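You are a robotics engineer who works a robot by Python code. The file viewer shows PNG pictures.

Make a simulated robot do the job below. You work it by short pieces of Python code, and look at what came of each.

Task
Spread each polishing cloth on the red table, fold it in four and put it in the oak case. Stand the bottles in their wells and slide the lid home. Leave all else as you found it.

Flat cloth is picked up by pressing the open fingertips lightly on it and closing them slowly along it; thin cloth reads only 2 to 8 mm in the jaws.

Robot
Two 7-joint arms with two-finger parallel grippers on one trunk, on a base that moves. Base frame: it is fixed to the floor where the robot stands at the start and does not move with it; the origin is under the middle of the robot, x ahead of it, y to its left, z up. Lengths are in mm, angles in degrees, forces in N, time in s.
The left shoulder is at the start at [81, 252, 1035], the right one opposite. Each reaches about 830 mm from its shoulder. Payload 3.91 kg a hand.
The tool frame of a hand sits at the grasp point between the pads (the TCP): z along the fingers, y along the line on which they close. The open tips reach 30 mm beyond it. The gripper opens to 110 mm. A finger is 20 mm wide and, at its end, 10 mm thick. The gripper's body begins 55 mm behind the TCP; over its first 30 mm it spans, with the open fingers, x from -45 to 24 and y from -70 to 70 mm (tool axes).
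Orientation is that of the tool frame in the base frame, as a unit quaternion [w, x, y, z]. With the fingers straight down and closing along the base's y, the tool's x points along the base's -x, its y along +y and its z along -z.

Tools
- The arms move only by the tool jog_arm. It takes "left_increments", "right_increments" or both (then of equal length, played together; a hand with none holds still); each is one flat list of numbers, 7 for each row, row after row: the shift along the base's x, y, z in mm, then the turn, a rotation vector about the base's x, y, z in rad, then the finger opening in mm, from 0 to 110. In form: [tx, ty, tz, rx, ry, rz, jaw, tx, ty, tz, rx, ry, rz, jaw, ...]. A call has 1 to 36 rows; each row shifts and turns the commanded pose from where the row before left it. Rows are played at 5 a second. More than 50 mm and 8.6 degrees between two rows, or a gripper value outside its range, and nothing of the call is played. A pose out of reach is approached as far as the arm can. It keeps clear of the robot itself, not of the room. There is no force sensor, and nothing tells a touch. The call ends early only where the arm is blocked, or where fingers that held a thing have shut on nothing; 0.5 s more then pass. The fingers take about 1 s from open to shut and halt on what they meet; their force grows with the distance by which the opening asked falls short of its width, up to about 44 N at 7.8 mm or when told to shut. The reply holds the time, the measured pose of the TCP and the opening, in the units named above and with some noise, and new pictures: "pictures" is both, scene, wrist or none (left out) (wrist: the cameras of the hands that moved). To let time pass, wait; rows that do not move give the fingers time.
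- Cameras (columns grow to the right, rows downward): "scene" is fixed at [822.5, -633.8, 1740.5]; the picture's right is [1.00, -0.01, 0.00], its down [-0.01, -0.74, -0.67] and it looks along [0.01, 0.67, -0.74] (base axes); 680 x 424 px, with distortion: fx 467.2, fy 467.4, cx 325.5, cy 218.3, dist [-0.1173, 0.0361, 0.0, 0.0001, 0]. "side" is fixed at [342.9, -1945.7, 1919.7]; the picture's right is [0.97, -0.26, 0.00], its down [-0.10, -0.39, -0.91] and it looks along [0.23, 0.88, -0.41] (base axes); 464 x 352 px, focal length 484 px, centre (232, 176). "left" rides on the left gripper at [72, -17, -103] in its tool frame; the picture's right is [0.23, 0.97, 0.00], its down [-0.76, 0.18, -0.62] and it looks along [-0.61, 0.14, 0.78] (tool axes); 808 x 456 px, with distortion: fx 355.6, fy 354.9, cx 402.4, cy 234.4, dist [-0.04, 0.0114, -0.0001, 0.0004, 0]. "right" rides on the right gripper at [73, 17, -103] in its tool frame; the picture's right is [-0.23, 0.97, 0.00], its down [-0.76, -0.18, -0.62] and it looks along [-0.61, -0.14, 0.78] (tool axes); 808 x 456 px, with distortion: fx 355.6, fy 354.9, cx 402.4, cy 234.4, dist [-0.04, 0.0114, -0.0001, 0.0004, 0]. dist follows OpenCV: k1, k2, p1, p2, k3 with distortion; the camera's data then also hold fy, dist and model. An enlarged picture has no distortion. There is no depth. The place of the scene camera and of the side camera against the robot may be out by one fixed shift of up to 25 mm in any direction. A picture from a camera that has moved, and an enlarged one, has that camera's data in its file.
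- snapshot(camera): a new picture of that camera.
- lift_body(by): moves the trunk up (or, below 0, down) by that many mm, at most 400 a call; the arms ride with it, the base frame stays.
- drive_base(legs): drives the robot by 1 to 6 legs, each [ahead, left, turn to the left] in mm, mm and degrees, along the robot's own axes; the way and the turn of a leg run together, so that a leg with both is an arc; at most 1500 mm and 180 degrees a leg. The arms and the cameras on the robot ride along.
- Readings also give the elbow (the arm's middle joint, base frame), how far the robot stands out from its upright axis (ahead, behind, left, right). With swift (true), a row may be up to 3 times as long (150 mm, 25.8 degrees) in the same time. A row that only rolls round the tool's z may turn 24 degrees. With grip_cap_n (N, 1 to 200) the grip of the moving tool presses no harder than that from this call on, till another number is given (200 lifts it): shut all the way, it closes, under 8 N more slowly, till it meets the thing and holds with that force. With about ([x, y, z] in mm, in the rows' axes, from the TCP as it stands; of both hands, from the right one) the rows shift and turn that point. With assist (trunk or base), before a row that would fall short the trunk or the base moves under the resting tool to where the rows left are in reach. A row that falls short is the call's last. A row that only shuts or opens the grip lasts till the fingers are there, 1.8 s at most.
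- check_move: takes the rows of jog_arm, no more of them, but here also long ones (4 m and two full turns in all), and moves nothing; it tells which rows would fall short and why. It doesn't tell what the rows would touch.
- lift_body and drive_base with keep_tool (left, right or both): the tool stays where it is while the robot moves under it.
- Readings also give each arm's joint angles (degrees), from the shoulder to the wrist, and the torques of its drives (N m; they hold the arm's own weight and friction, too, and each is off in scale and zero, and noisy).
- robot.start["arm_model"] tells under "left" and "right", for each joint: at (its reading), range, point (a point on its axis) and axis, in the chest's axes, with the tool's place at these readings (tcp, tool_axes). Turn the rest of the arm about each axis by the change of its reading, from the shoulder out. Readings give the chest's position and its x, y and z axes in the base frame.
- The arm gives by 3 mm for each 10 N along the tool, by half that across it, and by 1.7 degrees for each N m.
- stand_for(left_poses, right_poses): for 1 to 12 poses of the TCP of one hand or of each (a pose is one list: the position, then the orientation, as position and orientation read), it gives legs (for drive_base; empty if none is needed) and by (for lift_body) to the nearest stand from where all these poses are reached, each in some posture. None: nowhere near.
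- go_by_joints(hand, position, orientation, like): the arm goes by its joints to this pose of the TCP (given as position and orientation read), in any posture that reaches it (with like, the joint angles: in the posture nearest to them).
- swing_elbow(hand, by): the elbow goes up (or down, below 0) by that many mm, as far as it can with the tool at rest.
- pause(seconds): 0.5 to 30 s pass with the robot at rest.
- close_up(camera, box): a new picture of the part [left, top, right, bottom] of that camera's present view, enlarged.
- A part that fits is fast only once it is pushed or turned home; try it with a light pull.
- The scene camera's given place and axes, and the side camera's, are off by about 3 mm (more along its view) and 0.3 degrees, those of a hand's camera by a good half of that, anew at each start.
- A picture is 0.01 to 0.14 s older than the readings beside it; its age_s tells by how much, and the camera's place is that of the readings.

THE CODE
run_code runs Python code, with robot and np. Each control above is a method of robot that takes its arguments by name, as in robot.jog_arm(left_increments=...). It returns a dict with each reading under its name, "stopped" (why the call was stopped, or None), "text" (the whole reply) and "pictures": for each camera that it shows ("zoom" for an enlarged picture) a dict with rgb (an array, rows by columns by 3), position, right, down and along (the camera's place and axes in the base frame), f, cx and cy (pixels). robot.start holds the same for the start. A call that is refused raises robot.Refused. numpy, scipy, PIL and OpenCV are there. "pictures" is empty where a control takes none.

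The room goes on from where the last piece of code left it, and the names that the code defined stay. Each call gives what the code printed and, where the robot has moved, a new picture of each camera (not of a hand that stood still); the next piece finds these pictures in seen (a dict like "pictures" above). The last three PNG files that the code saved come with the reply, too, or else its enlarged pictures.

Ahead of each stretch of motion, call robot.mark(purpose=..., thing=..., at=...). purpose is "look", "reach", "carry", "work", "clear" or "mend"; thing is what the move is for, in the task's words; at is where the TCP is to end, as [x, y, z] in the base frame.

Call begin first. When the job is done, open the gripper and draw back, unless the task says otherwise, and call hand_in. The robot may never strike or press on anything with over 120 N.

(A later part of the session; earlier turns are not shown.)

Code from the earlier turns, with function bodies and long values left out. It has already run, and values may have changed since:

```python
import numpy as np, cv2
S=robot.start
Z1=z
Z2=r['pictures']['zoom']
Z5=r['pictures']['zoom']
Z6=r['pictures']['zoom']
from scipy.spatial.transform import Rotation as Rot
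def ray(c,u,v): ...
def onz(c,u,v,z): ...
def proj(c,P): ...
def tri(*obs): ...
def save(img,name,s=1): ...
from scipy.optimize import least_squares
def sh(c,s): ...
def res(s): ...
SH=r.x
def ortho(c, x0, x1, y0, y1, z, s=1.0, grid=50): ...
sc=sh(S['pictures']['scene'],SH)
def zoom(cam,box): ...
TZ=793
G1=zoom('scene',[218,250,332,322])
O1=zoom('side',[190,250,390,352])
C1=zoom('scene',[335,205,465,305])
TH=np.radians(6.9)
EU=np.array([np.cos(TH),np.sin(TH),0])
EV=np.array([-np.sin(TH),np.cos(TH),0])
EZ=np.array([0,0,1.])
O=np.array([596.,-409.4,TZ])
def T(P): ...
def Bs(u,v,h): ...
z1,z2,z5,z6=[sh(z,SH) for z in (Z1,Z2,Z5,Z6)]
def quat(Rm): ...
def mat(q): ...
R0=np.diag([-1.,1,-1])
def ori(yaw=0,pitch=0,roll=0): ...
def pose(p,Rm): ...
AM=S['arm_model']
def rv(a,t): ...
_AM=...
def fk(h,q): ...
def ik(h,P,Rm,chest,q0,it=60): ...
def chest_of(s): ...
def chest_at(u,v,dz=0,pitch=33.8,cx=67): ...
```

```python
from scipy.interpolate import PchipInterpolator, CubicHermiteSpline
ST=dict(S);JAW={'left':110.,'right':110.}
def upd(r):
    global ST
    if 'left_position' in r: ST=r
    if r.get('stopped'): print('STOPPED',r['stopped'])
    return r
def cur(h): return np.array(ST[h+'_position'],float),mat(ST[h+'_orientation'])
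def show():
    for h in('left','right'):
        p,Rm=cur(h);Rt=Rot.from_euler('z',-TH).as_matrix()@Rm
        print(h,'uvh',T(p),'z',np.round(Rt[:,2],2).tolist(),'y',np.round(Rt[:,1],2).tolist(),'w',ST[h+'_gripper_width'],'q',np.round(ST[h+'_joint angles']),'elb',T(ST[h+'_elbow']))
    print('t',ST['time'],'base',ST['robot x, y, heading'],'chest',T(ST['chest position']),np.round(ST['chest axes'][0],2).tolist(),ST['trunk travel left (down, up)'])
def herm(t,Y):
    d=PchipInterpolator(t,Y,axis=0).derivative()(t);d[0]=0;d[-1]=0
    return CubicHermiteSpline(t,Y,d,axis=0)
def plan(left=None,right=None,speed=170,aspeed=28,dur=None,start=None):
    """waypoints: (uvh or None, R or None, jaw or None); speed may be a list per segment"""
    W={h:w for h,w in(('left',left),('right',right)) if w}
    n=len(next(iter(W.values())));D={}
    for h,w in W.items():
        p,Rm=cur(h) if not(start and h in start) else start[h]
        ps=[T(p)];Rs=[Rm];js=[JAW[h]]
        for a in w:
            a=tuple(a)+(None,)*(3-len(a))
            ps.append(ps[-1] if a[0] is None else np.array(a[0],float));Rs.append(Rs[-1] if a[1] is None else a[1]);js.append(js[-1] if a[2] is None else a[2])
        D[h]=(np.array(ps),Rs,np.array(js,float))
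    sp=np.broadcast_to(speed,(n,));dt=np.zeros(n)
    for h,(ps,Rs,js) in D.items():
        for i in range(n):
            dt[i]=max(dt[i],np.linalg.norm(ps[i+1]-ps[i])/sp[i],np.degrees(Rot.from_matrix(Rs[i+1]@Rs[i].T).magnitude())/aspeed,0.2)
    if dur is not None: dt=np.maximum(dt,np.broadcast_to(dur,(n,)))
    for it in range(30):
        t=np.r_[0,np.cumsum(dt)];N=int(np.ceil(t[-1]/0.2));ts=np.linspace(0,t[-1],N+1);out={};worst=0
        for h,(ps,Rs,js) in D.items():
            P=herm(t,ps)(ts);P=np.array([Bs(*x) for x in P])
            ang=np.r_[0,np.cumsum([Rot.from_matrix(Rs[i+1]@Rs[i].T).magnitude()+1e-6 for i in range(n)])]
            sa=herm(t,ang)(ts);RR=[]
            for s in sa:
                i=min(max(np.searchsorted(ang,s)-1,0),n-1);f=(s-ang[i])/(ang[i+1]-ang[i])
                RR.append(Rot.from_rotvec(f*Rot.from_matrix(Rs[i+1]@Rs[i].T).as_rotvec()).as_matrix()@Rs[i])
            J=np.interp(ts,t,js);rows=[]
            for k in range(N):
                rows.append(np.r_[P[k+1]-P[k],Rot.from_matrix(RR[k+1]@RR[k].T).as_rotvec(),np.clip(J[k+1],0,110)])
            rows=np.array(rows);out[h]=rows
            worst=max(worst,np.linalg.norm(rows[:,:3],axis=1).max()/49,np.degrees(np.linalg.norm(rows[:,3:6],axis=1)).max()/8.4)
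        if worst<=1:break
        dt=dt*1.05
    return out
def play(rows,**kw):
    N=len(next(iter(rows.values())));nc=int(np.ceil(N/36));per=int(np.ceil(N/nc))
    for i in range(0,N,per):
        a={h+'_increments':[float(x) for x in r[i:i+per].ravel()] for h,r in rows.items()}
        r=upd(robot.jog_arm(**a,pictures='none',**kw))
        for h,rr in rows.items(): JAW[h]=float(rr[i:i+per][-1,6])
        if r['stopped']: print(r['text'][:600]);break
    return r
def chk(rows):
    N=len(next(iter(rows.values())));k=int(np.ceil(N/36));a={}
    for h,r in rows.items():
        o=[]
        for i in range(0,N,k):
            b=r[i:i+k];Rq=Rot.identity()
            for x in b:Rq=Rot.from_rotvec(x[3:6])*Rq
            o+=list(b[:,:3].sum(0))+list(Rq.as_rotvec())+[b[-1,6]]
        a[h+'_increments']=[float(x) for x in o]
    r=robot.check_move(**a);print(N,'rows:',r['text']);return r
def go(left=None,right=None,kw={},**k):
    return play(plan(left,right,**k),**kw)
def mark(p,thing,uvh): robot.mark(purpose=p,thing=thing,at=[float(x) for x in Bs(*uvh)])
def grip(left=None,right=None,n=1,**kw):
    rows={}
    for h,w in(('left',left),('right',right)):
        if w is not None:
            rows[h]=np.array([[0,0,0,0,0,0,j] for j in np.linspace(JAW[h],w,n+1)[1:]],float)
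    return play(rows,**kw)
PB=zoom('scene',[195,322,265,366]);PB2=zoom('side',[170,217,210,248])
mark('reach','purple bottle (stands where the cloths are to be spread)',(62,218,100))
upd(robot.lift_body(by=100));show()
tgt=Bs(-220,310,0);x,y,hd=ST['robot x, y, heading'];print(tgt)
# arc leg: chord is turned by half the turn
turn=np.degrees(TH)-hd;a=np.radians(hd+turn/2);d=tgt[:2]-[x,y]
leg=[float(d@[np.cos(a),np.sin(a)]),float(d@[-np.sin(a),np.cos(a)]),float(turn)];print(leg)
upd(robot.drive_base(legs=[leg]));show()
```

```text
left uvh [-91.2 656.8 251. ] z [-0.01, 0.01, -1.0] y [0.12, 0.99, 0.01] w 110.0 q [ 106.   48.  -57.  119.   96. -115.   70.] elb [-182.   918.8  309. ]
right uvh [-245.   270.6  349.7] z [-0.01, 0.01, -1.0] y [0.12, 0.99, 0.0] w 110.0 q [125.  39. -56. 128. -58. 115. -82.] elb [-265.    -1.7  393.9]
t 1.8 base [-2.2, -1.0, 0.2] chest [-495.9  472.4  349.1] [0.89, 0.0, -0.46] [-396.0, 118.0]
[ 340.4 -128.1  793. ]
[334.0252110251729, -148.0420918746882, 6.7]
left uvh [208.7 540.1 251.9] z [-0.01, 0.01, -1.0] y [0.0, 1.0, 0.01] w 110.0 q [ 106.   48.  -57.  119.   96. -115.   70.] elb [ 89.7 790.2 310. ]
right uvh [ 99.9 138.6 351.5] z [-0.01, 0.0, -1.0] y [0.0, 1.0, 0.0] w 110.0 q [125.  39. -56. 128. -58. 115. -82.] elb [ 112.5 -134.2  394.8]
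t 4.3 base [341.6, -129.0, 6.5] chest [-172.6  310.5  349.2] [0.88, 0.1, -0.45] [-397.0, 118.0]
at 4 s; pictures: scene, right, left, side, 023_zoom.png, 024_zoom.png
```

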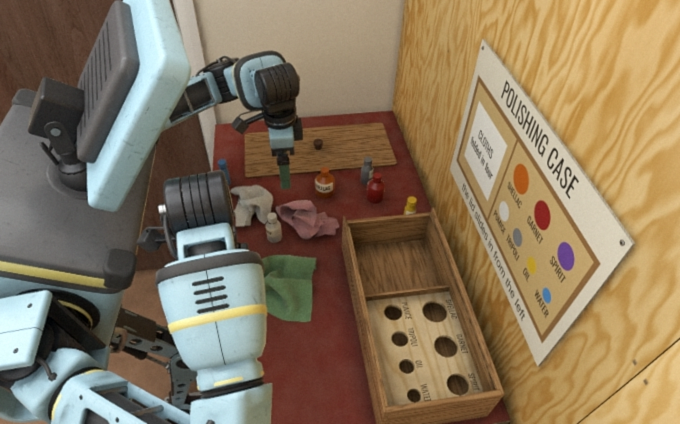

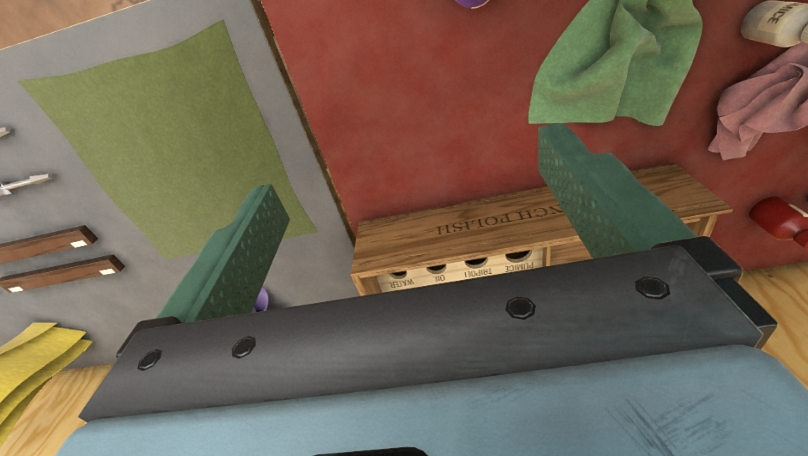

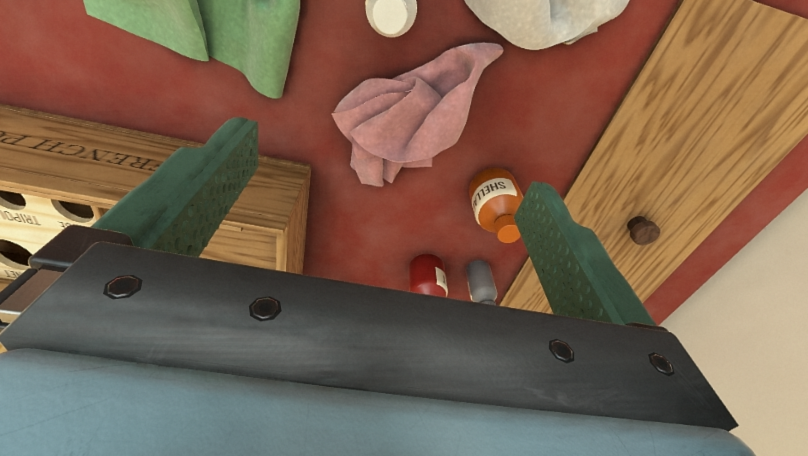

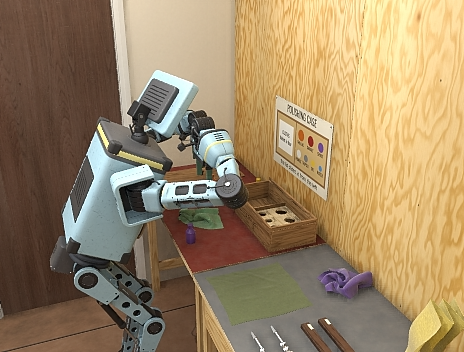

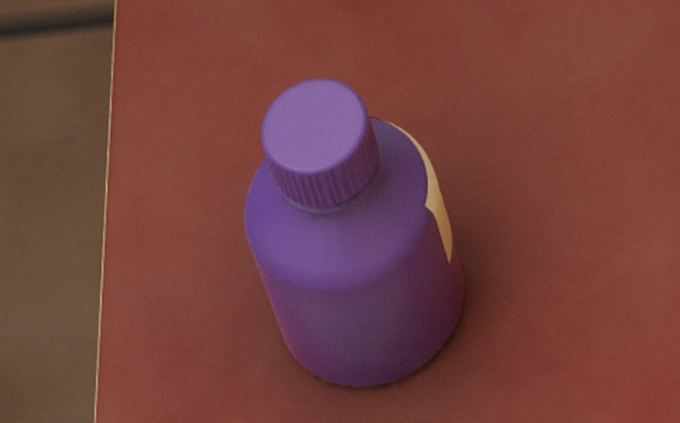

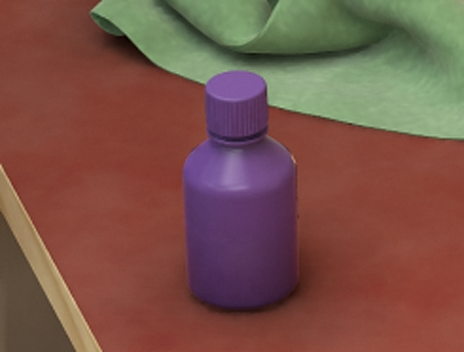

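```python
Lc=seen['left'];Rc=seen['right']
pb,e=tri((PB,315,126),(PB2,236,85));print('purple',T(pb),e)
for n,p in [('white',(170.3,531.9,85)),('orange',(320,675.8,87)),('knob',(322.9,862.3,34)),('case far front',(335.7,468.8,121)),('case near front',(339.9,21.1,122)),('greenA',T([796.5,-108.3,795])),('greenB',T([808.7,33,795]))]:
    print(n,np.array(p),proj(Lc,Bs(*p)),proj(Rc,Bs(*p)))
print(T(tri((z1,354,169),(Lc,509,234))[0]),T(tri((z1,335,91),(Lc,646,231))[0]),T(tri((z1,207,297),(Lc,390,14))[0]))
print(T(tri((G1,548,413),(Rc,528,123))[0]),T(tri((z2,264,384),(Rc,351,274))[0]))
LZ=zoom('left',[300,0,640,200]);LG=zoom('left',[70,0,320,140]);RG=zoom('right',[490,0,740,140])
```

```text
purple [ 62.3 214.9  89. ] [1.5, 1.5]
white [170.3 531.9  85. ] [402.7  24.4] [825.9  35. ]
orange [320.  675.8  87. ] [513.  235.1] [906.2 148.1]
knob [322.9 862.3  34. ] [646.3 236.2] [1062.1   92.5]
case far front [335.7 468.8 121. ] [285.  232.2] [724.4 210.6]
case near front [339.9  21.1 122. ] [-502.9  107.5] [356.6 277.7]
greenA [235.2 274.8   2. ] [98.9 22.1] [526.1 125.8]
greenB [264.3 413.6   2. ] [260.7  89.6] [632.8 124.2]
[318.9 671.   89.7] [324.2 872.1  22.5] [168.6 522.9  91.1]
[235.5 279.4  -6. ] [337.7  17.9 120.5]
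at 4 s; pictures: 028_zoom.png, 029_zoom.png, 030_zoom.png
```

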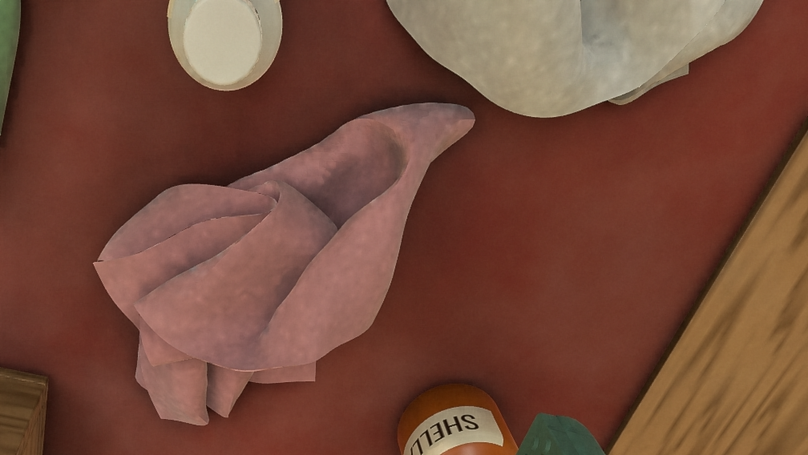

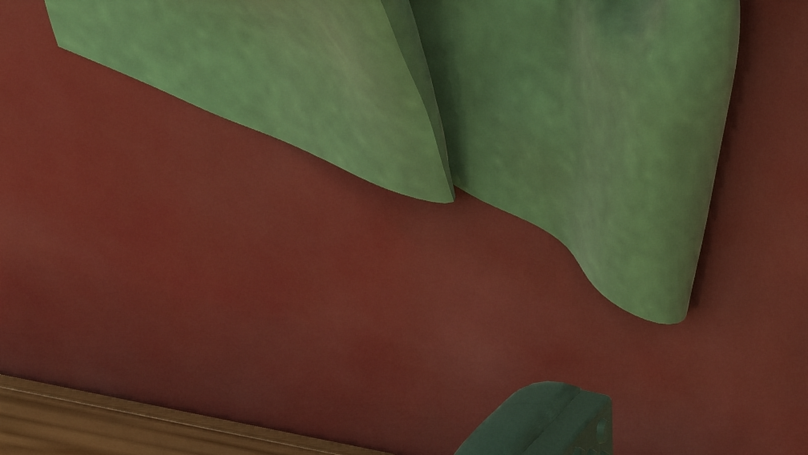

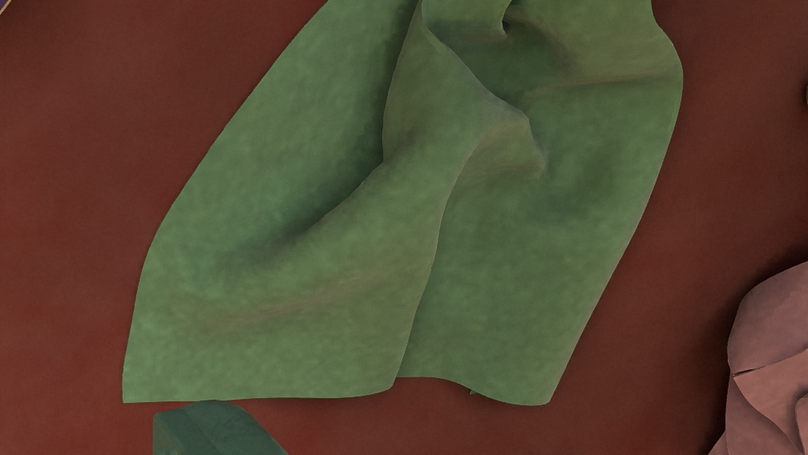

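```python
def fitshift(items):
    def f(s):
        o=[]
        for c,uv,p in items:
            o+=list((proj(sh(c,s[0]*EU+s[1]*EV+s[2]*EZ),Bs(*p))-uv)/c['f']*355)
        return np.array(o)
    r=least_squares(f,[0,0,0.]);return r.x,r.fun
gA=T([796.5,-108.3,795]);lidc=(100,961.6,8)
print(fitshift([(LG,(58,46),gA),(LZ,(222,40),(170.3,531.9,85)),(Lc,(509,234),(320,675.8,87)),(Lc,(646,231),(322.9,862.3,34)),(Lc,(310,166),(335.7,468.8,0)),(Lc,(284,232),(335.7,468.8,121))]))
print(fitshift([(RG,(123,402),gA),(Rc,(351,274),(339.9,21.1,122)),(Rc,(358,223),(339.9,21.1,0)),(Rc,(732,208),(335.7,468.8,121)),(Rc,(674,164),(335.7,468.8,0)),(Rc,(225,20),T([639.9,-449.2,793])),(Rc,(19,80),T([666.6,-726.8,793]))]))
print(T(tri((LG,58,46),(RG,123,402))[0]),tri((LG,58,46),(RG,123,402))[1])
```

```text
(array([ 3.9,  5.8, -2.9]), array([ 1.1,  1.9,  5.7,  1.5,  0.8, -1.1, -0.5,  3.4, -2.7, -3.9, -6.9, -2.4]))
(array([ 6.4, -0.4, -8. ]), array([-0.7,  0.1,  3.8,  4.7,  4.8, -0.3, -0.5,  2. , -5.1, -2.7, -0.2, -1. , -1.7, -2.9]))
[227.5 275.   13.6] [0.2, 0.2]
at 4 s; pictures: none, as the robot has not moved
```

```python
rows=plan(right=[((59,213,150),ori(),60)])
r=chk(rows)
chk(plan(right=[((59,213,150),ori(),60),((59,213,102),),((100,200,140),),((270,50,140),),((270,50,102),)]))
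```

```text
7 rows: every row is in reach
18 rows: every row is in reach
at 4 s; pictures: scene, side
```

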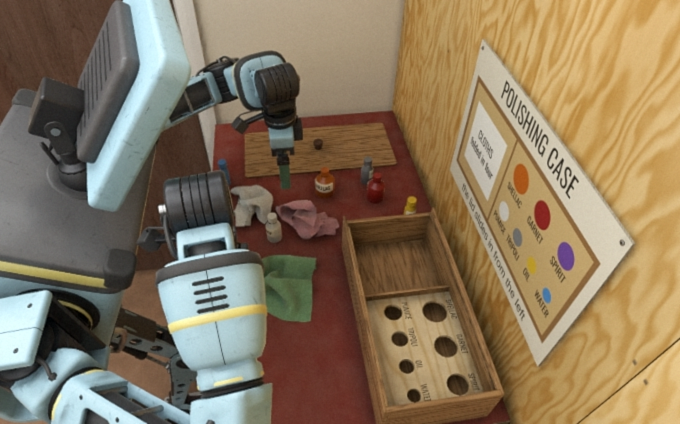

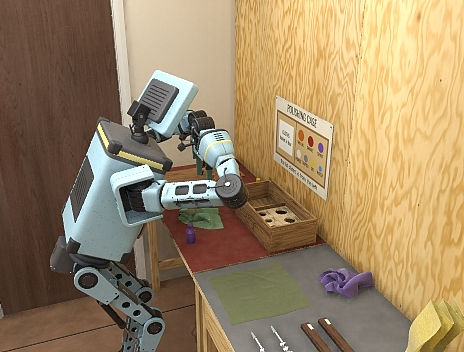

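```python
mark('reach','purple bottle',(59,213,102))
play(rows);show()
a=zoom('right',[250,40,560,280]);b=zoom('side',[165,200,215,248])
print(proj(a,Bs(62.3,214.9,89)))
p,_=cur('right');print(proj(b,p+[0,-40,-30]))
```

```text
left uvh [210.5 539.1 251.7] z [-0.01, 0.0, -1.0] y [0.0, 1.0, 0.0] w 110.0 q [ 106.   48.  -57.  119.   96. -115.   70.] elb [ 90.5 789.2 308.9]
right uvh [ 60.3 212.3 149.3] z [-0.0, -0.0, -1.0] y [0.0, 1.0, -0.0] w 60.1 q [114.  30. -88. 142. -91.  93. -68.] elb [148.2 -82.9 326. ]
t 6.1 base [344.3, -129.1, 6.7] chest [-171.1  310.   350.2] [0.88, 0.1, -0.45] [-397.0, 118.0]
[408.9 209. ]
[246.2 170.6]
at 6 s; pictures: scene, right, side, 035_zoom.png, 036_zoom.png
```

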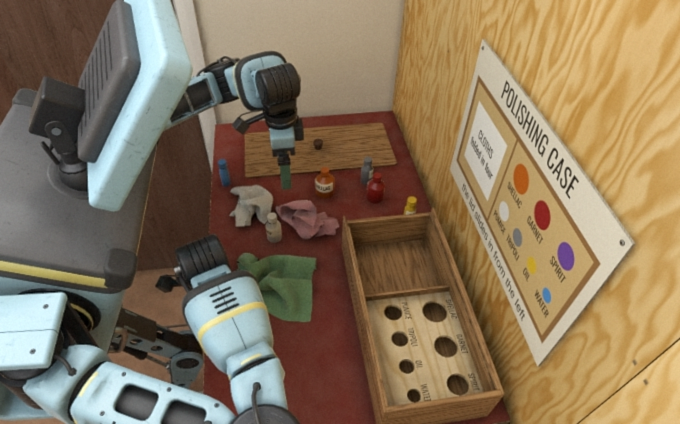

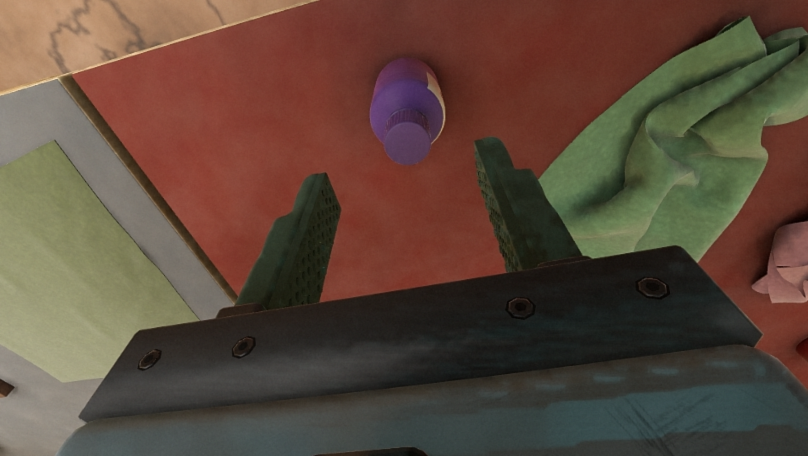

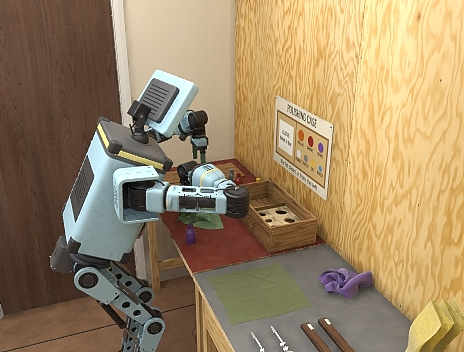

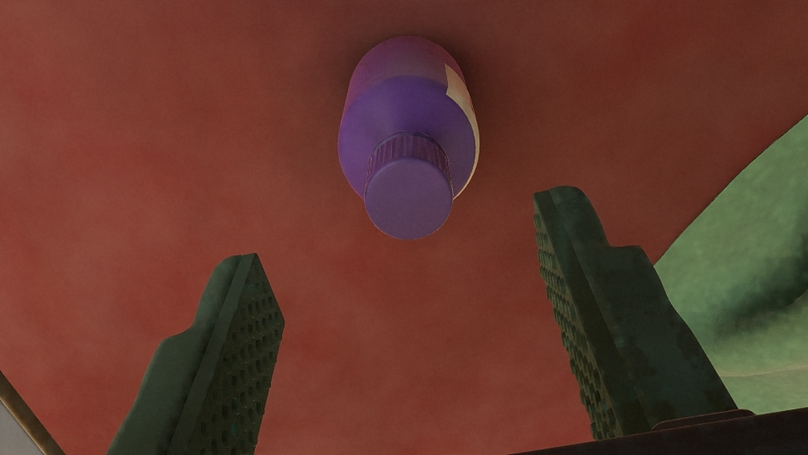

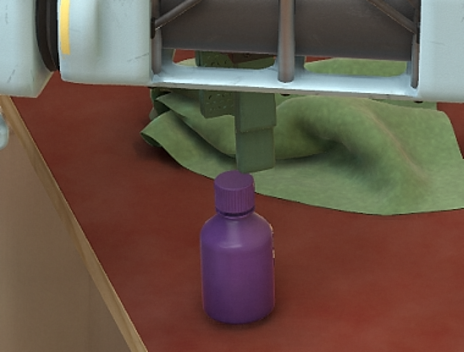

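```python
c=T(onz(a,409,198,TZ+88));print(c)
go(right=[((c[0]-0.5,c[1],100),ori(),40)],speed=90)
grip(right=0,grip_cap_n=25);show()
print(ST['right_joint torques'])
```

```text
[ 59.7 215.5  88. ]
STOPPED stopped in row 3 (right hand): the arm was blocked; the commanded pose is now the measured one
time: 7.4
left_position: [740.2, 151.3, 1044.7]
left_orientation: [-0.004, -0.058, 0.998, 0.002]
left_gripper_width: 110.0
left_joint angles: [105.8, 47.7, -57.1, 118.8, 95.6, -115.5, 70.3]
left_joint torques: [14.28, 0.35, 8.05, -1.62, -0.01, -0.2, -0.08]
left_elbow: [591.0, 385.0, 1101.9]
right_position: [632.1, -188.7, 913.1]
right_orientation: [0.007, -0.06, 0.998, -0.017]
right_gripper_width: 40.0
right_joint angles: [111.7, 28.0, -92.3, 140.9, -96.6, 92.7, -67.3]
right_joint torques: [12.63, 0.33, 7.28, 1.76, -0.1, 0.05, -0.16]
right_elbow: [755.2, -464.0, 1102.9]
right joints allow a tu
left uvh [210.5 539.2 251.7] z [-0.01, 0.0, -1.0] y [0.0, 1.0, 0.0] w 110.0 q [ 106.   48.  -57.  119.   96. -115.   70.] elb [ 90.5 789.2 308.9]
right uvh [ 61.8 214.4 121.8] z [0.01, -0.03, -1.0] y [0.0, 1.0, -0.03] w 0.0 q [112.  28. -92. 141. -97.  93. -67.] elb [151.2 -75.4 310.9]
t 9.1 base [344.3, -129.1, 6.7] chest [-170.8  309.7  349.9] [0.88, 0.1, -0.45] [-398.0, 116.0]
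[13.24, 0.26, 6.89, 1.44, -0.03, 0.11, -0.09]
at 9 s; pictures: scene, right, side
```

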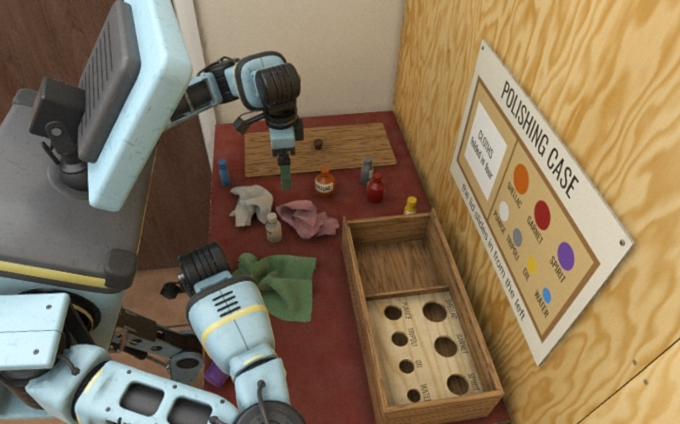

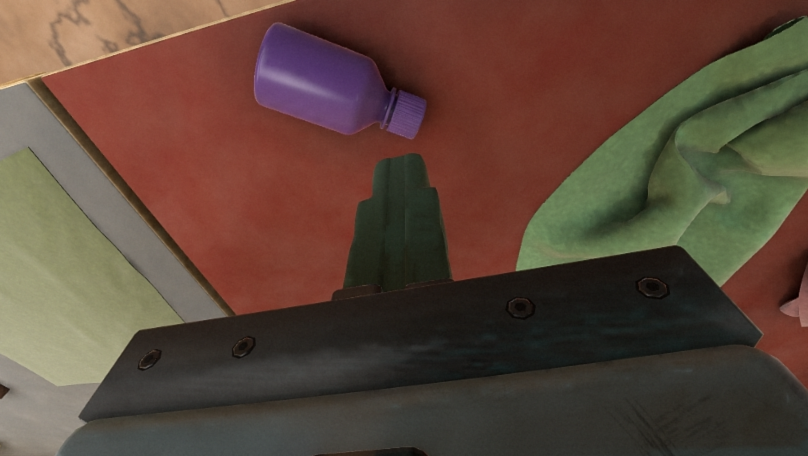

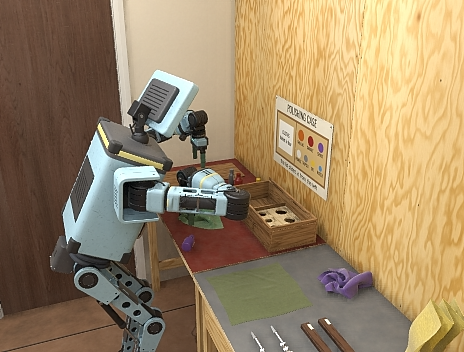

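```python
print(ST['text'])
a=zoom('right',[200,0,500,200]);b=zoom('side',[165,215,215,263])
a2=robot.snapshot(camera='right')['pictures']['right']
print(plan(right=[((c[0]-0.5,c[1],100),ori(),40)],speed=90,start={'right':(Bs(60.3,212.3,149.3),ori())}))
```

```text
time: 9.1
left_position: [740.2, 151.2, 1044.7]
left_orientation: [-0.004, -0.058, 0.998, 0.002]
left_gripper_width: 110.0
left_joint angles: [105.7, 47.7, -57.1, 118.8, 95.5, -115.4, 70.3]
left_joint torques: [13.86, 0.94, 7.78, -1.73, -0.01, -0.16, -0.06]
left_elbow: [591.0, 385.0, 1101.9]
right_position: [631.6, -189.1, 914.8]
right_orientation: [0.008, -0.06, 0.998, -0.014]
right_gripper_width: 0.0
right_joint angles: [111.7, 28.2, -92.1, 141.2, -96.6, 92.6, -67.3]
right_joint torques: [13.24, 0.26, 6.89, 1.44, -0.03, 0.11, -0.09]
right_elbow: [755.2, -466.1, 1103.9]
right joints allow a turn about the tool's z of: [240.0, -100.0]
trunk travel left (down, up): [-398.0, 116.0]
robot x, y, heading: [344.3, -129.1, 6.7]
stands out: [470.0, 290.0, 560.0, 450.0]
chest position: [389.2, -122.5, 1142.9]
chest axes: [[0.8848, 0.1021, -0.4547], [-0.1146, 0.9934, 0.0], [0.4517, 0.0521, 0.8906]]
{'right': array([[ -0.4,   0.8, -12.8,   0. ,   0. ,   0. ,  13.3],
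       [ -0.7,   1.5, -23.7,   0. ,   0. ,   0. ,  26.7],
       [ -0.4,   0.8, -12.8,   0. ,   0. ,   0. ,  40. ]])}
at 9 s; pictures: 041_zoom.png, 042_zoom.png
```

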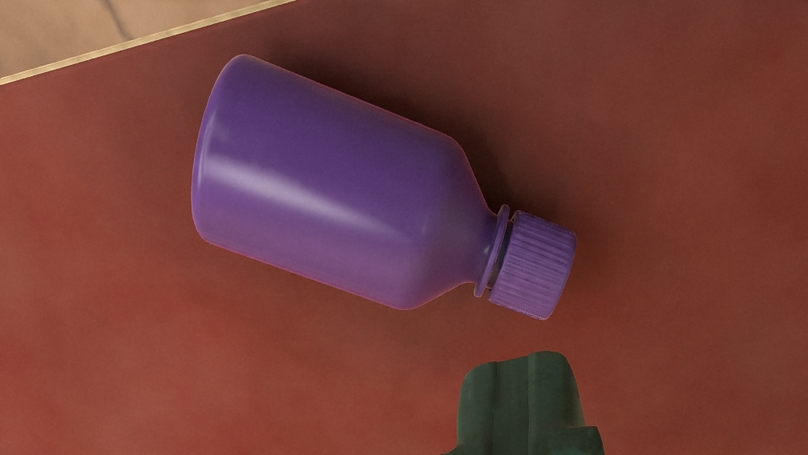

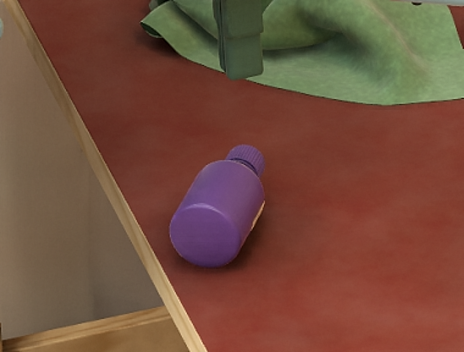

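```python
class Halt(Exception): pass
def play(rows,halt=True,**kw):
    N=len(next(iter(rows.values())));nc=int(np.ceil(N/36));per=int(np.ceil(N/nc))
    for i in range(0,N,per):
        a={h+'_increments':[float(x) for x in r[i:i+per].ravel()] for h,r in rows.items()}
        r=upd(robot.jog_arm(**a,pictures='none',**kw))
        for h,rr in rows.items(): JAW[h]=float(rr[i:i+per][-1,6])
        if r['stopped']:
            show()
            if halt: raise Halt(r['stopped'])
            break
    return r
pbase=T(onz(a,223,146,TZ+22));pcap=T(onz(a,561,276,TZ+22));print(pbase,pcap,np.linalg.norm(pcap-pbase))
print('width',np.linalg.norm(onz(a,455,138,TZ+22)-onz(a,408,309,TZ+22)))
print('edge',T(onz(a,0,84,TZ)),T(onz(a,295,1,TZ)))
print('side',T(onz(b,204,235,TZ+22)), T(tri((a,223,146),(b,204,235))[0]))
ax=(pcap-pbase);ax/=np.linalg.norm(ax);yawb=np.degrees(np.arctan2(-ax[0],ax[1]));print(yawb)
RT=Rot.from_euler('z',TH).as_matrix()
def rotT(axis,deg): return Rot.from_rotvec(RT@np.array(axis,float)/np.linalg.norm(axis)*np.radians(deg)).as_matrix()
Rg=rotT([0,0,1],yawb)@ori(yaw=-90,roll=-32)
Rf=rotT([0,0,1],-25)@rotT([1,0,0],90)@ori(yaw=-90,roll=-32)
zt=RT.T@Rg[:,2]
gp=pbase+ax*30   # point of the axis between the pads
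tcp=gp-zt*19;print(tcp,zt)
chk(plan(right=[(tcp-zt*70,Rg,85),(tcp,),(tcp+[60,-20,70],),((200,50,90),Rf),((200,50,42),)]))
```

```text
[ 18.5 149.   22. ] [ 67.1 221.5  22. ] 87.23660045162023
width 45.16659938702999
edge [-4.2 90.6  0. ] [ -3.7 171.4   0. ]
side [ 22.5 157.3  22. ] [ 19.3 150.5  26.3]
-33.84295997902268
[ 40.9 182.3  38.1] [-0.3 -0.4 -0.8]
45 rows: every row is in reach
at 9 s; pictures: scene, side
```

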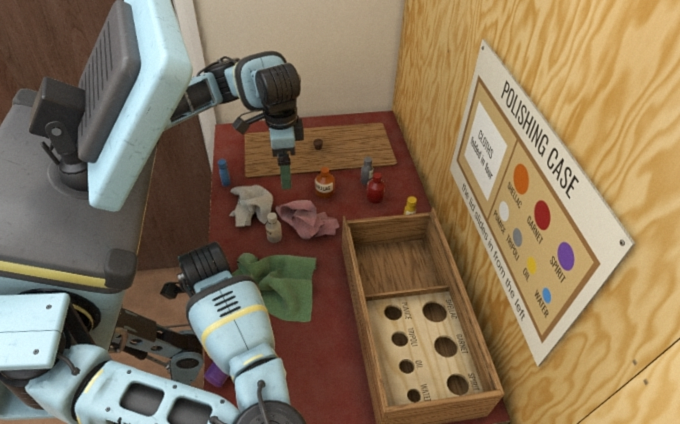

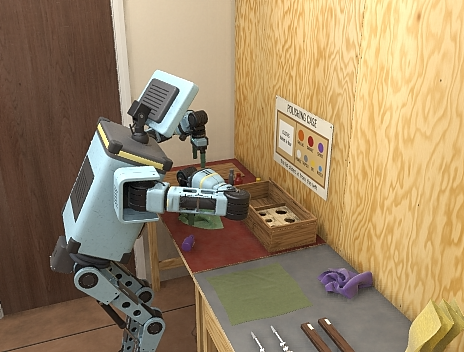

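```python
mark('mend','purple bottle',tcp)
go(right=[(tcp-zt*70,Rg,90)],aspeed=36);show()
a=zoom('right',[230,20,580,280])
print(proj(a,Bs(*pbase)),proj(a,Bs(*pcap)))
```

```text
left uvh [210.5 539.2 251.6] z [-0.01, 0.0, -1.0] y [0.0, 1.0, 0.0] w 110.0 q [ 106.   48.  -57.  119.   96. -115.   70.] elb [ 90.5 789.2 308.9]
right uvh [ 61.7 213.1  96.8] z [-0.29, -0.44, -0.85] y [0.83, -0.56, -0.0] w 90.0 q [ 119.   14. -107.  120.  -73.   96.   49.] elb [176.    5.4 341.9]
t 14.0 base [344.3, -129.1, 6.7] chest [-170.9  309.8  350. ] [0.88, 0.1, -0.45] [-398.0, 116.0]
[414.9 240. ] [353.5  45.4]
at 14 s; pictures: scene, right, side, 047_zoom.png
```

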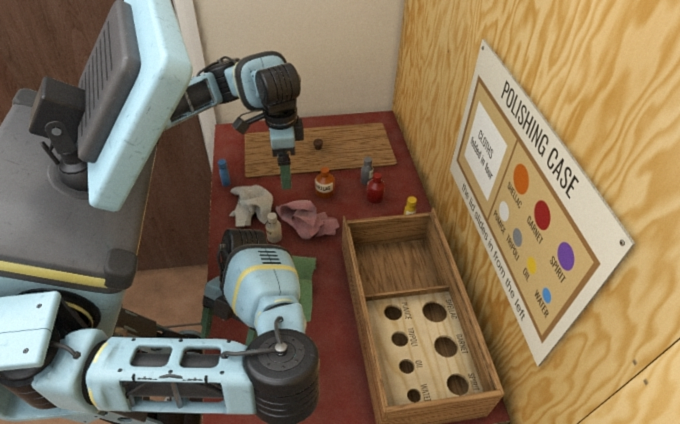

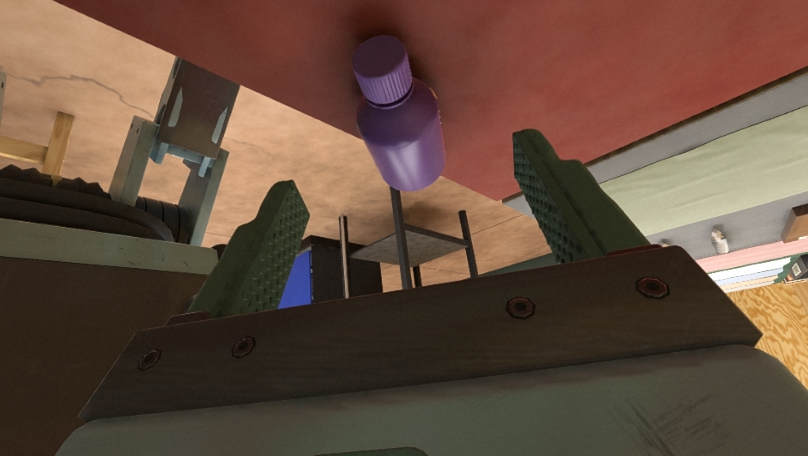

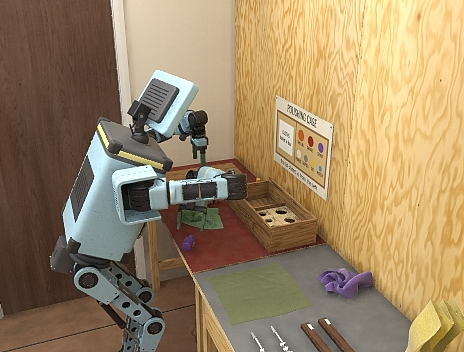

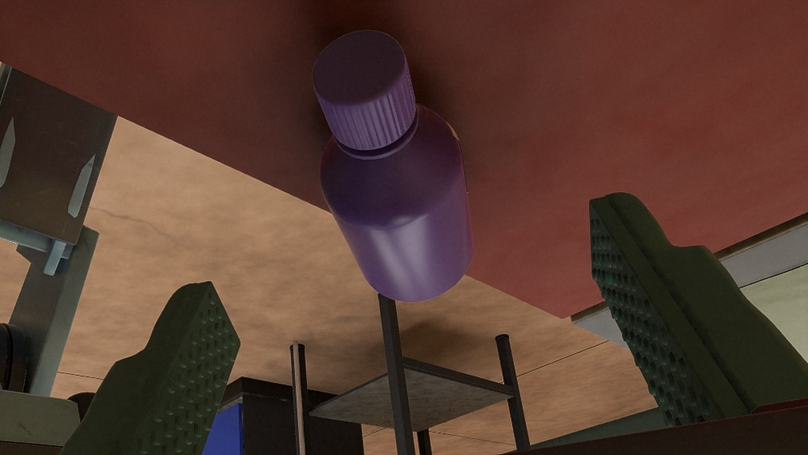

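```python
go(right=[(tcp+[0,0,2],Rg,90)],speed=55)
grip(right=0,grip_cap_n=30);show()
a=zoom('right',[230,20,580,280])
```

```text
left uvh [210.5 539.2 251.6] z [-0.01, 0.0, -1.0] y [0.0, 1.0, 0.0] w 110.0 q [ 106.   48.  -57.  119.   95. -115.   70.] elb [ 90.5 789.2 310.1]
right uvh [ 41.3 182.6  40.1] z [-0.29, -0.45, -0.85] y [0.83, -0.55, 0.0] w 40.3 q [ 114.   16. -115.  123.  -82.   91.   50.] elb [170.7 -12.  311.1]
t 17.8 base [344.3, -129.1, 6.7] chest [-171.1  309.9  351.1] [0.89, 0.1, -0.45] [-398.0, 116.0]
at 18 s; pictures: scene, right, side, 051_zoom.png
```

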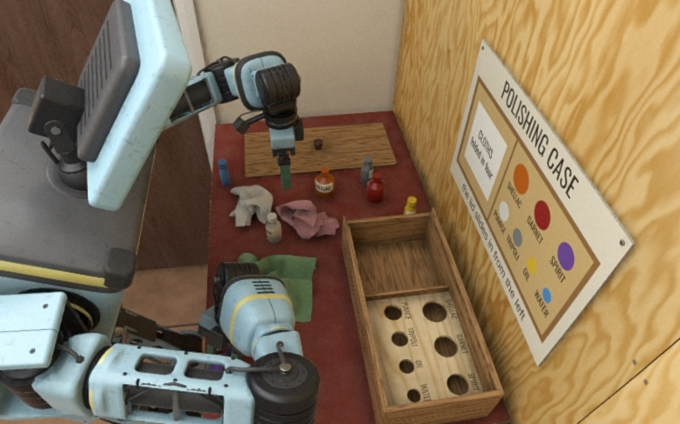

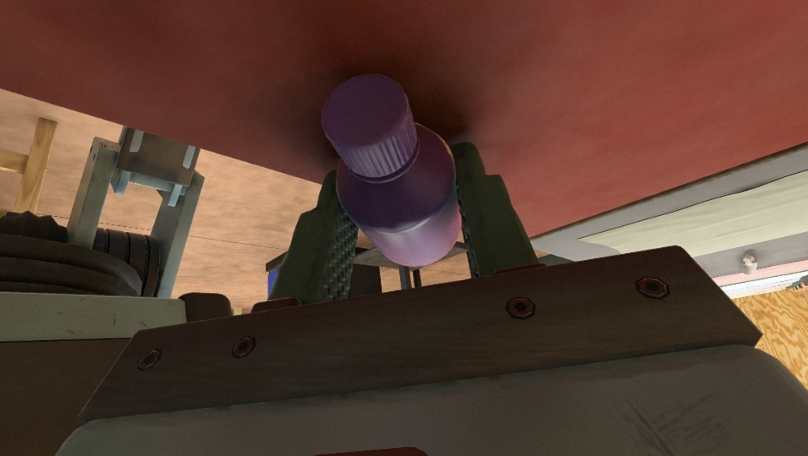

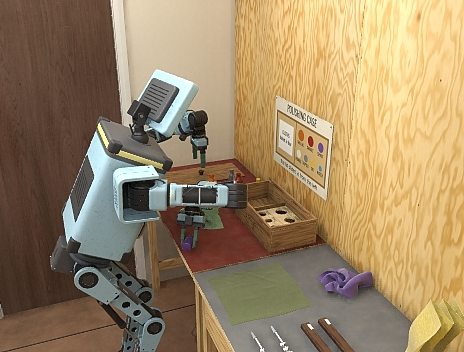

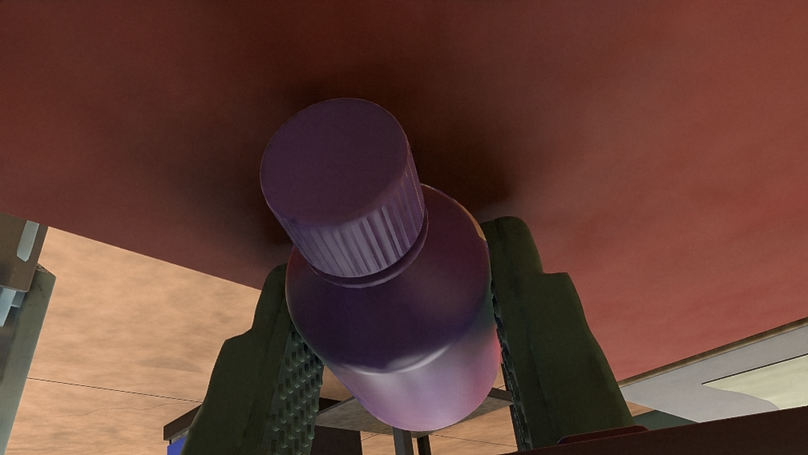

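```python
Rmid=Rot.from_rotvec(0.15*Rot.from_matrix(Rf@Rg.T).as_rotvec()).as_matrix()@Rg
mark('mend','purple bottle',(205,32,43))
go(right=[(tcp+[25,-10,60],Rmid),((205,32,62),Rf)],aspeed=34);show()
b=zoom('side',[195,215,260,264]);b2=zoom('scene',[240,340,370,424])
```

```text
left uvh [210.6 539.2 251.7] z [-0.01, 0.0, -1.0] y [0.0, 1.0, 0.0] w 110.0 q [ 106.   48.  -57.  119.   96. -116.   70.] elb [ 90.3 789.4 308.9]
right uvh [205.4  31.9  62.4] z [0.36, 0.77, -0.52] y [0.9, -0.43, -0.01] w 40.3 q [  96.   82. -101.  118.  -39.   22.  -82.] elb [ -87.7 -267.9  307. ]
t 21.1 base [344.3, -129.1, 6.7] chest [-170.7  309.7  349.1] [0.88, 0.1, -0.46] [-398.0, 116.0]
at 21 s; pictures: scene, right, side, 054_zoom.png, 055_zoom.png
```

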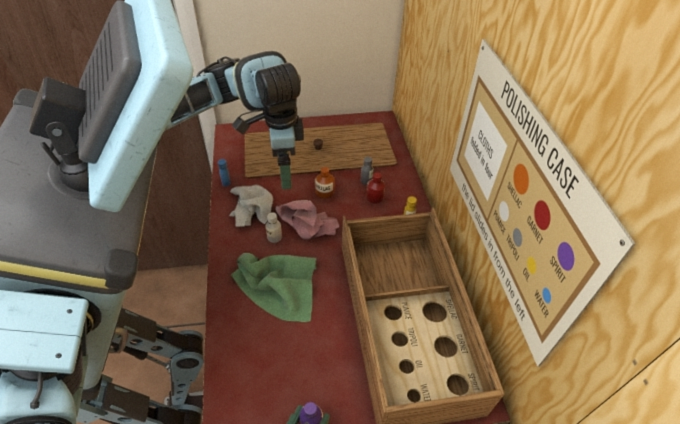

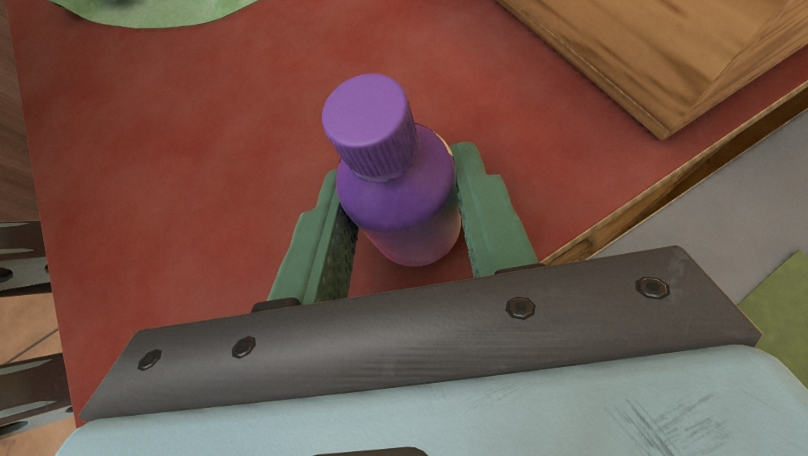

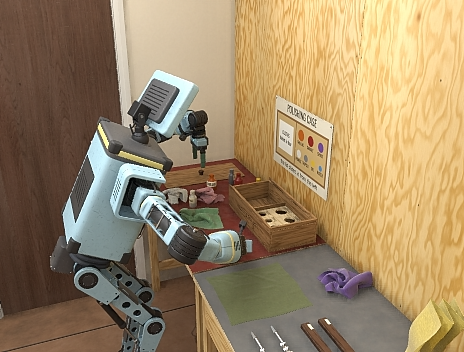

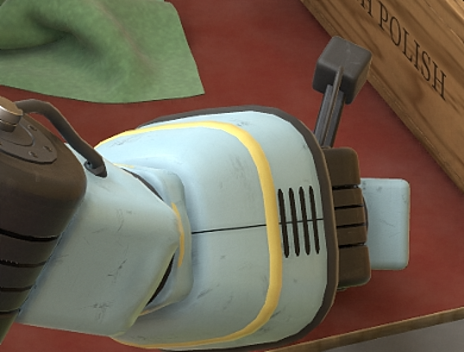

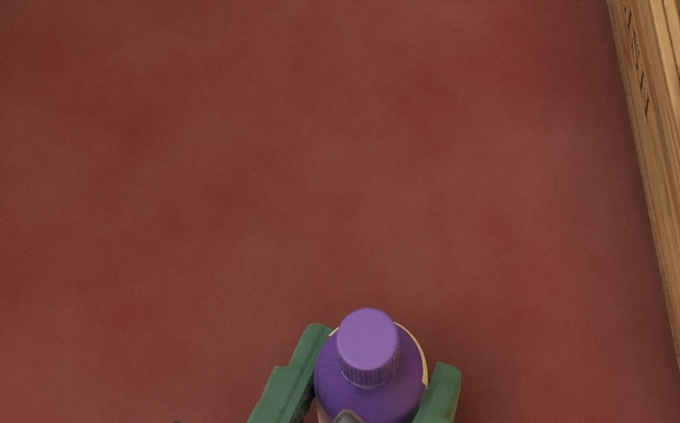

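```python
print(T(onz(seen['right'],665,139,TZ)), T(tri((seen['right'],365,110),(b2,367,340))[0]))
t0=np.array(ST['right_joint torques'])
go(right=[((205,32,41.5),Rf)],speed=30);show();print(t0,ST['right_joint torques'])
```

```text
[342.9  14.4   0. ] [211.4  41.5 107.5]
left uvh [209.3 539.7 251.7] z [-0.01, 0.0, -1.0] y [0.0, 1.0, 0.0] w 110.0 q [ 106.   48.  -57.  119.   96. -116.   70.] elb [ 90.3 789.4 308.9]
right uvh [205.1  32.3  48.2] z [0.36, 0.77, -0.52] y [0.91, -0.42, -0.0] w 40.3 q [  92.   81. -100.  116.  -35.   22.  -87.] elb [ -82.6 -266.6  301.1]
t 22.2 base [344.3, -129.1, 6.7] chest [-172.2  310.4  349.4] [0.88, 0.1, -0.45] [-398.0, 116.0]
[ 8.6  4.8  8.3  3.1  0.4 -0.1 -0.1] [3.75, 4.2, 2.21, 0.77, -0.95, -0.2, -0.28]
at 22 s; pictures: scene, right, side
```

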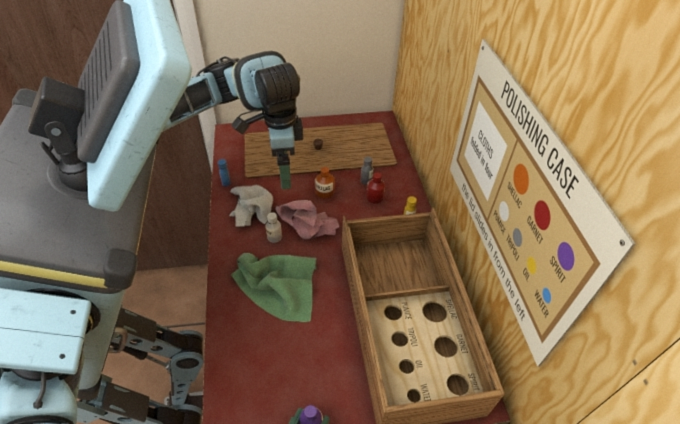

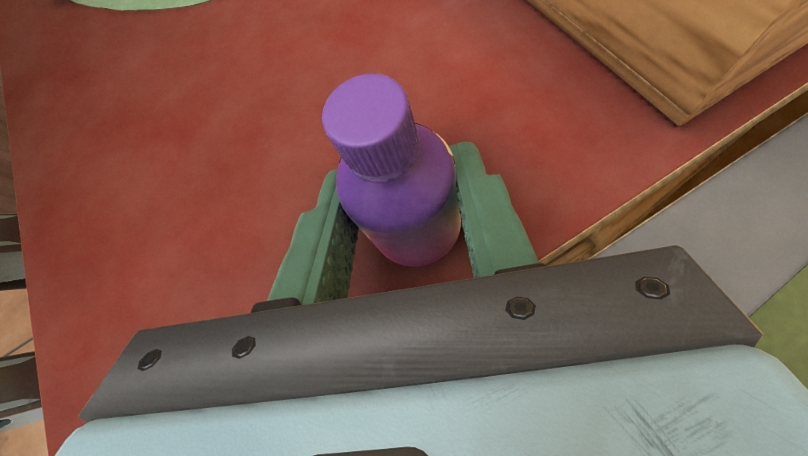

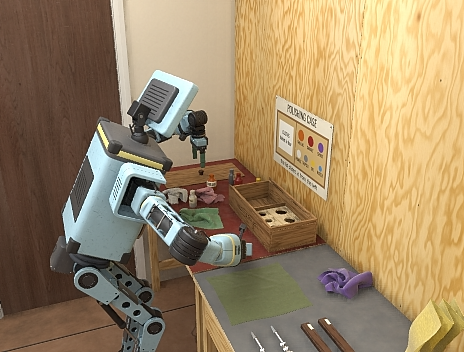

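```python
CMD={'right':(Bs(205,32,41.5),Rf)}
def meas(h): return np.array(ST[h+'_position'],float),mat(ST[h+'_orientation'])
def cur(h):
    p,Rm=meas(h)
    if h in CMD and (np.linalg.norm(CMD[h][0]-p)>2.0 or Rot.from_matrix(CMD[h][1]@Rm.T).magnitude()>0.02): return CMD[h]
    return p,Rm
def show():
    for h in('left','right'):
        p,Rm=meas(h);Rt=RT.T@Rm
        print(h,'uvh',T(p),'err',(T(p)-T(CMD[h][0])) if h in CMD else '','z',np.round(Rt[:,2],2).tolist(),'y',np.round(Rt[:,1],2).tolist(),'w',ST[h+'_gripper_width'],'q',np.round(ST[h+'_joint angles']),'elb',T(ST[h+'_elbow']),'tq',np.array(ST[h+'_joint torques']))
    print('t',ST['time'],'base',ST['robot x, y, heading'],'chest',T(ST['chest position']),np.round(ST['chest axes'][0],2).tolist())
def play(rows,halt=True,**kw):
    N=len(next(iter(rows.values())));nc=int(np.ceil(N/36));per=int(np.ceil(N/nc))
    c0={h:cur(h) for h in rows}
    for i in range(0,N,per):
        a={h+'_increments':[float(x) for x in r[i:i+per].ravel()] for h,r in rows.items()}
        r=upd(robot.jog_arm(**a,pictures='none',**kw))
        for h,rr in rows.items():
            JAW[h]=float(rr[i:i+per][-1,6]);p,Rm=c0[h]
            for x in rr[i:i+per]: p=p+x[:3];Rm=Rot.from_rotvec(x[3:6]).as_matrix()@Rm
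            c0[h]=CMD[h]=(p,Rm)
        if r['stopped']:
            show()
            for h in rows: CMD.pop(h,None)
            if halt: raise Halt(r['stopped'])
            break
    return r
mark('clear','purple bottle',(150,-75,150))
go(right=[((205,32,46.5),Rf)]);grip(right=75);
zf=RT.T@Rf[:,2]
go(right=[(np.array([205,32,47])-zf*70,),((150,-75,150),)],speed=140);show()
```

```text
left uvh [210.5 539.4 251.1] err  z [-0.01, 0.0, -1.0] y [0.0, 1.0, 0.0] w 110.0 q [ 105.   48.  -57.  119.   95. -115.   70.] elb [ 89.6 790.4 310.8] tq [14.4  1.1  7.9 -1.4  0.1 -0.2 -0.1]
right uvh [149.3 -75.6 147.9] err [-0.7 -0.6 -2.1] z [0.35, 0.77, -0.53] y [0.91, -0.42, 0.0] w 75.4 q [101. 103. -95. 119. -33.  46. -87.] elb [-204.2 -273.   354. ] tq [ 4.8  4.4  8.3  1.4  0.7  0.1 -0.2]
t 25.1 base [344.3, -129.1, 6.7] chest [-171.6  309.9  352.5] [0.89, 0.1, -0.45]
at 25 s; pictures: scene, right, side
```

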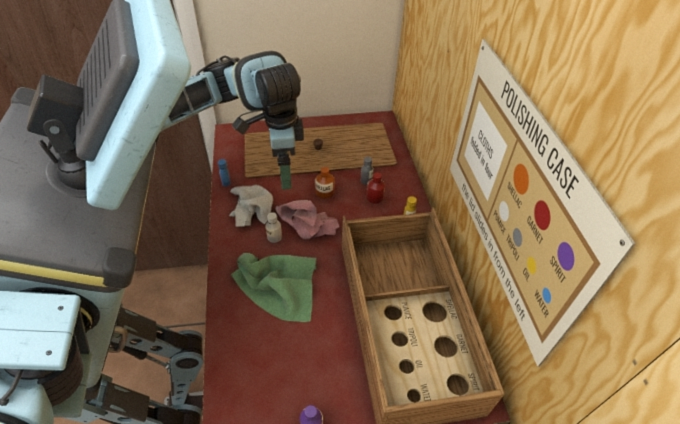

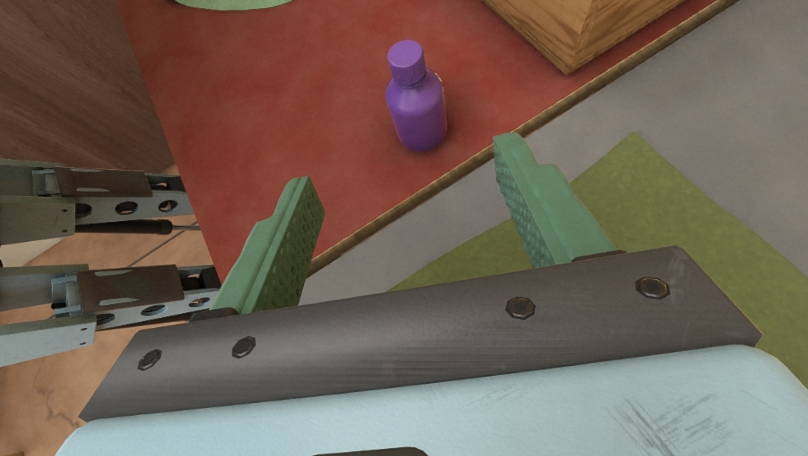

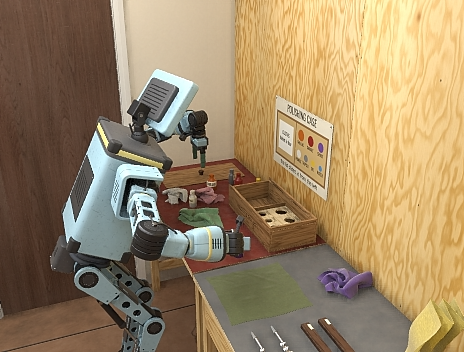

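```python
Rp=ori(yaw=35)
mark('reach','green polishing cloth',(213,296,33))
rows=plan(left=[((213,296,85),Rp,42)]);
play(rows);show()
a=zoom('left',[230,20,580,280]);b=zoom('scene',[255,235,365,335])
print(T(tri((LG,58,46),(RG,123,402))[0]),proj(a,Bs(*gA)))
```

```text
left uvh [212.9 295.9  85. ] err [-0.1 -0.1  0. ] z [-0.0, -0.0, -1.0] y [-0.57, 0.82, 0.0] w 42.1 q [105.  12. -88. 100.  78. -92. 123.] elb [172.6 602.  271.1] tq [16.6 -0.9  9.4  0.4 -0.1 -0.1 -0.1]
right uvh [149.4 -75.7 147.8] err [-0.6 -0.7 -2.2] z [0.35, 0.77, -0.53] y [0.91, -0.42, 0.0] w 75.4 q [101. 104. -95. 119. -33.  46. -86.] elb [-204.3 -272.9  352. ] tq [ 4.3  4.1  8.   1.5  0.7  0.  -0.2]
t 27.4 base [344.3, -129.1, 6.7] chest [-171.   309.6  350.7] [0.89, 0.1, -0.45]
[227.5 275.   13.6] [303.3 192.4]
at 27 s; pictures: scene, left, side, 064_zoom.png, 065_zoom.png
```

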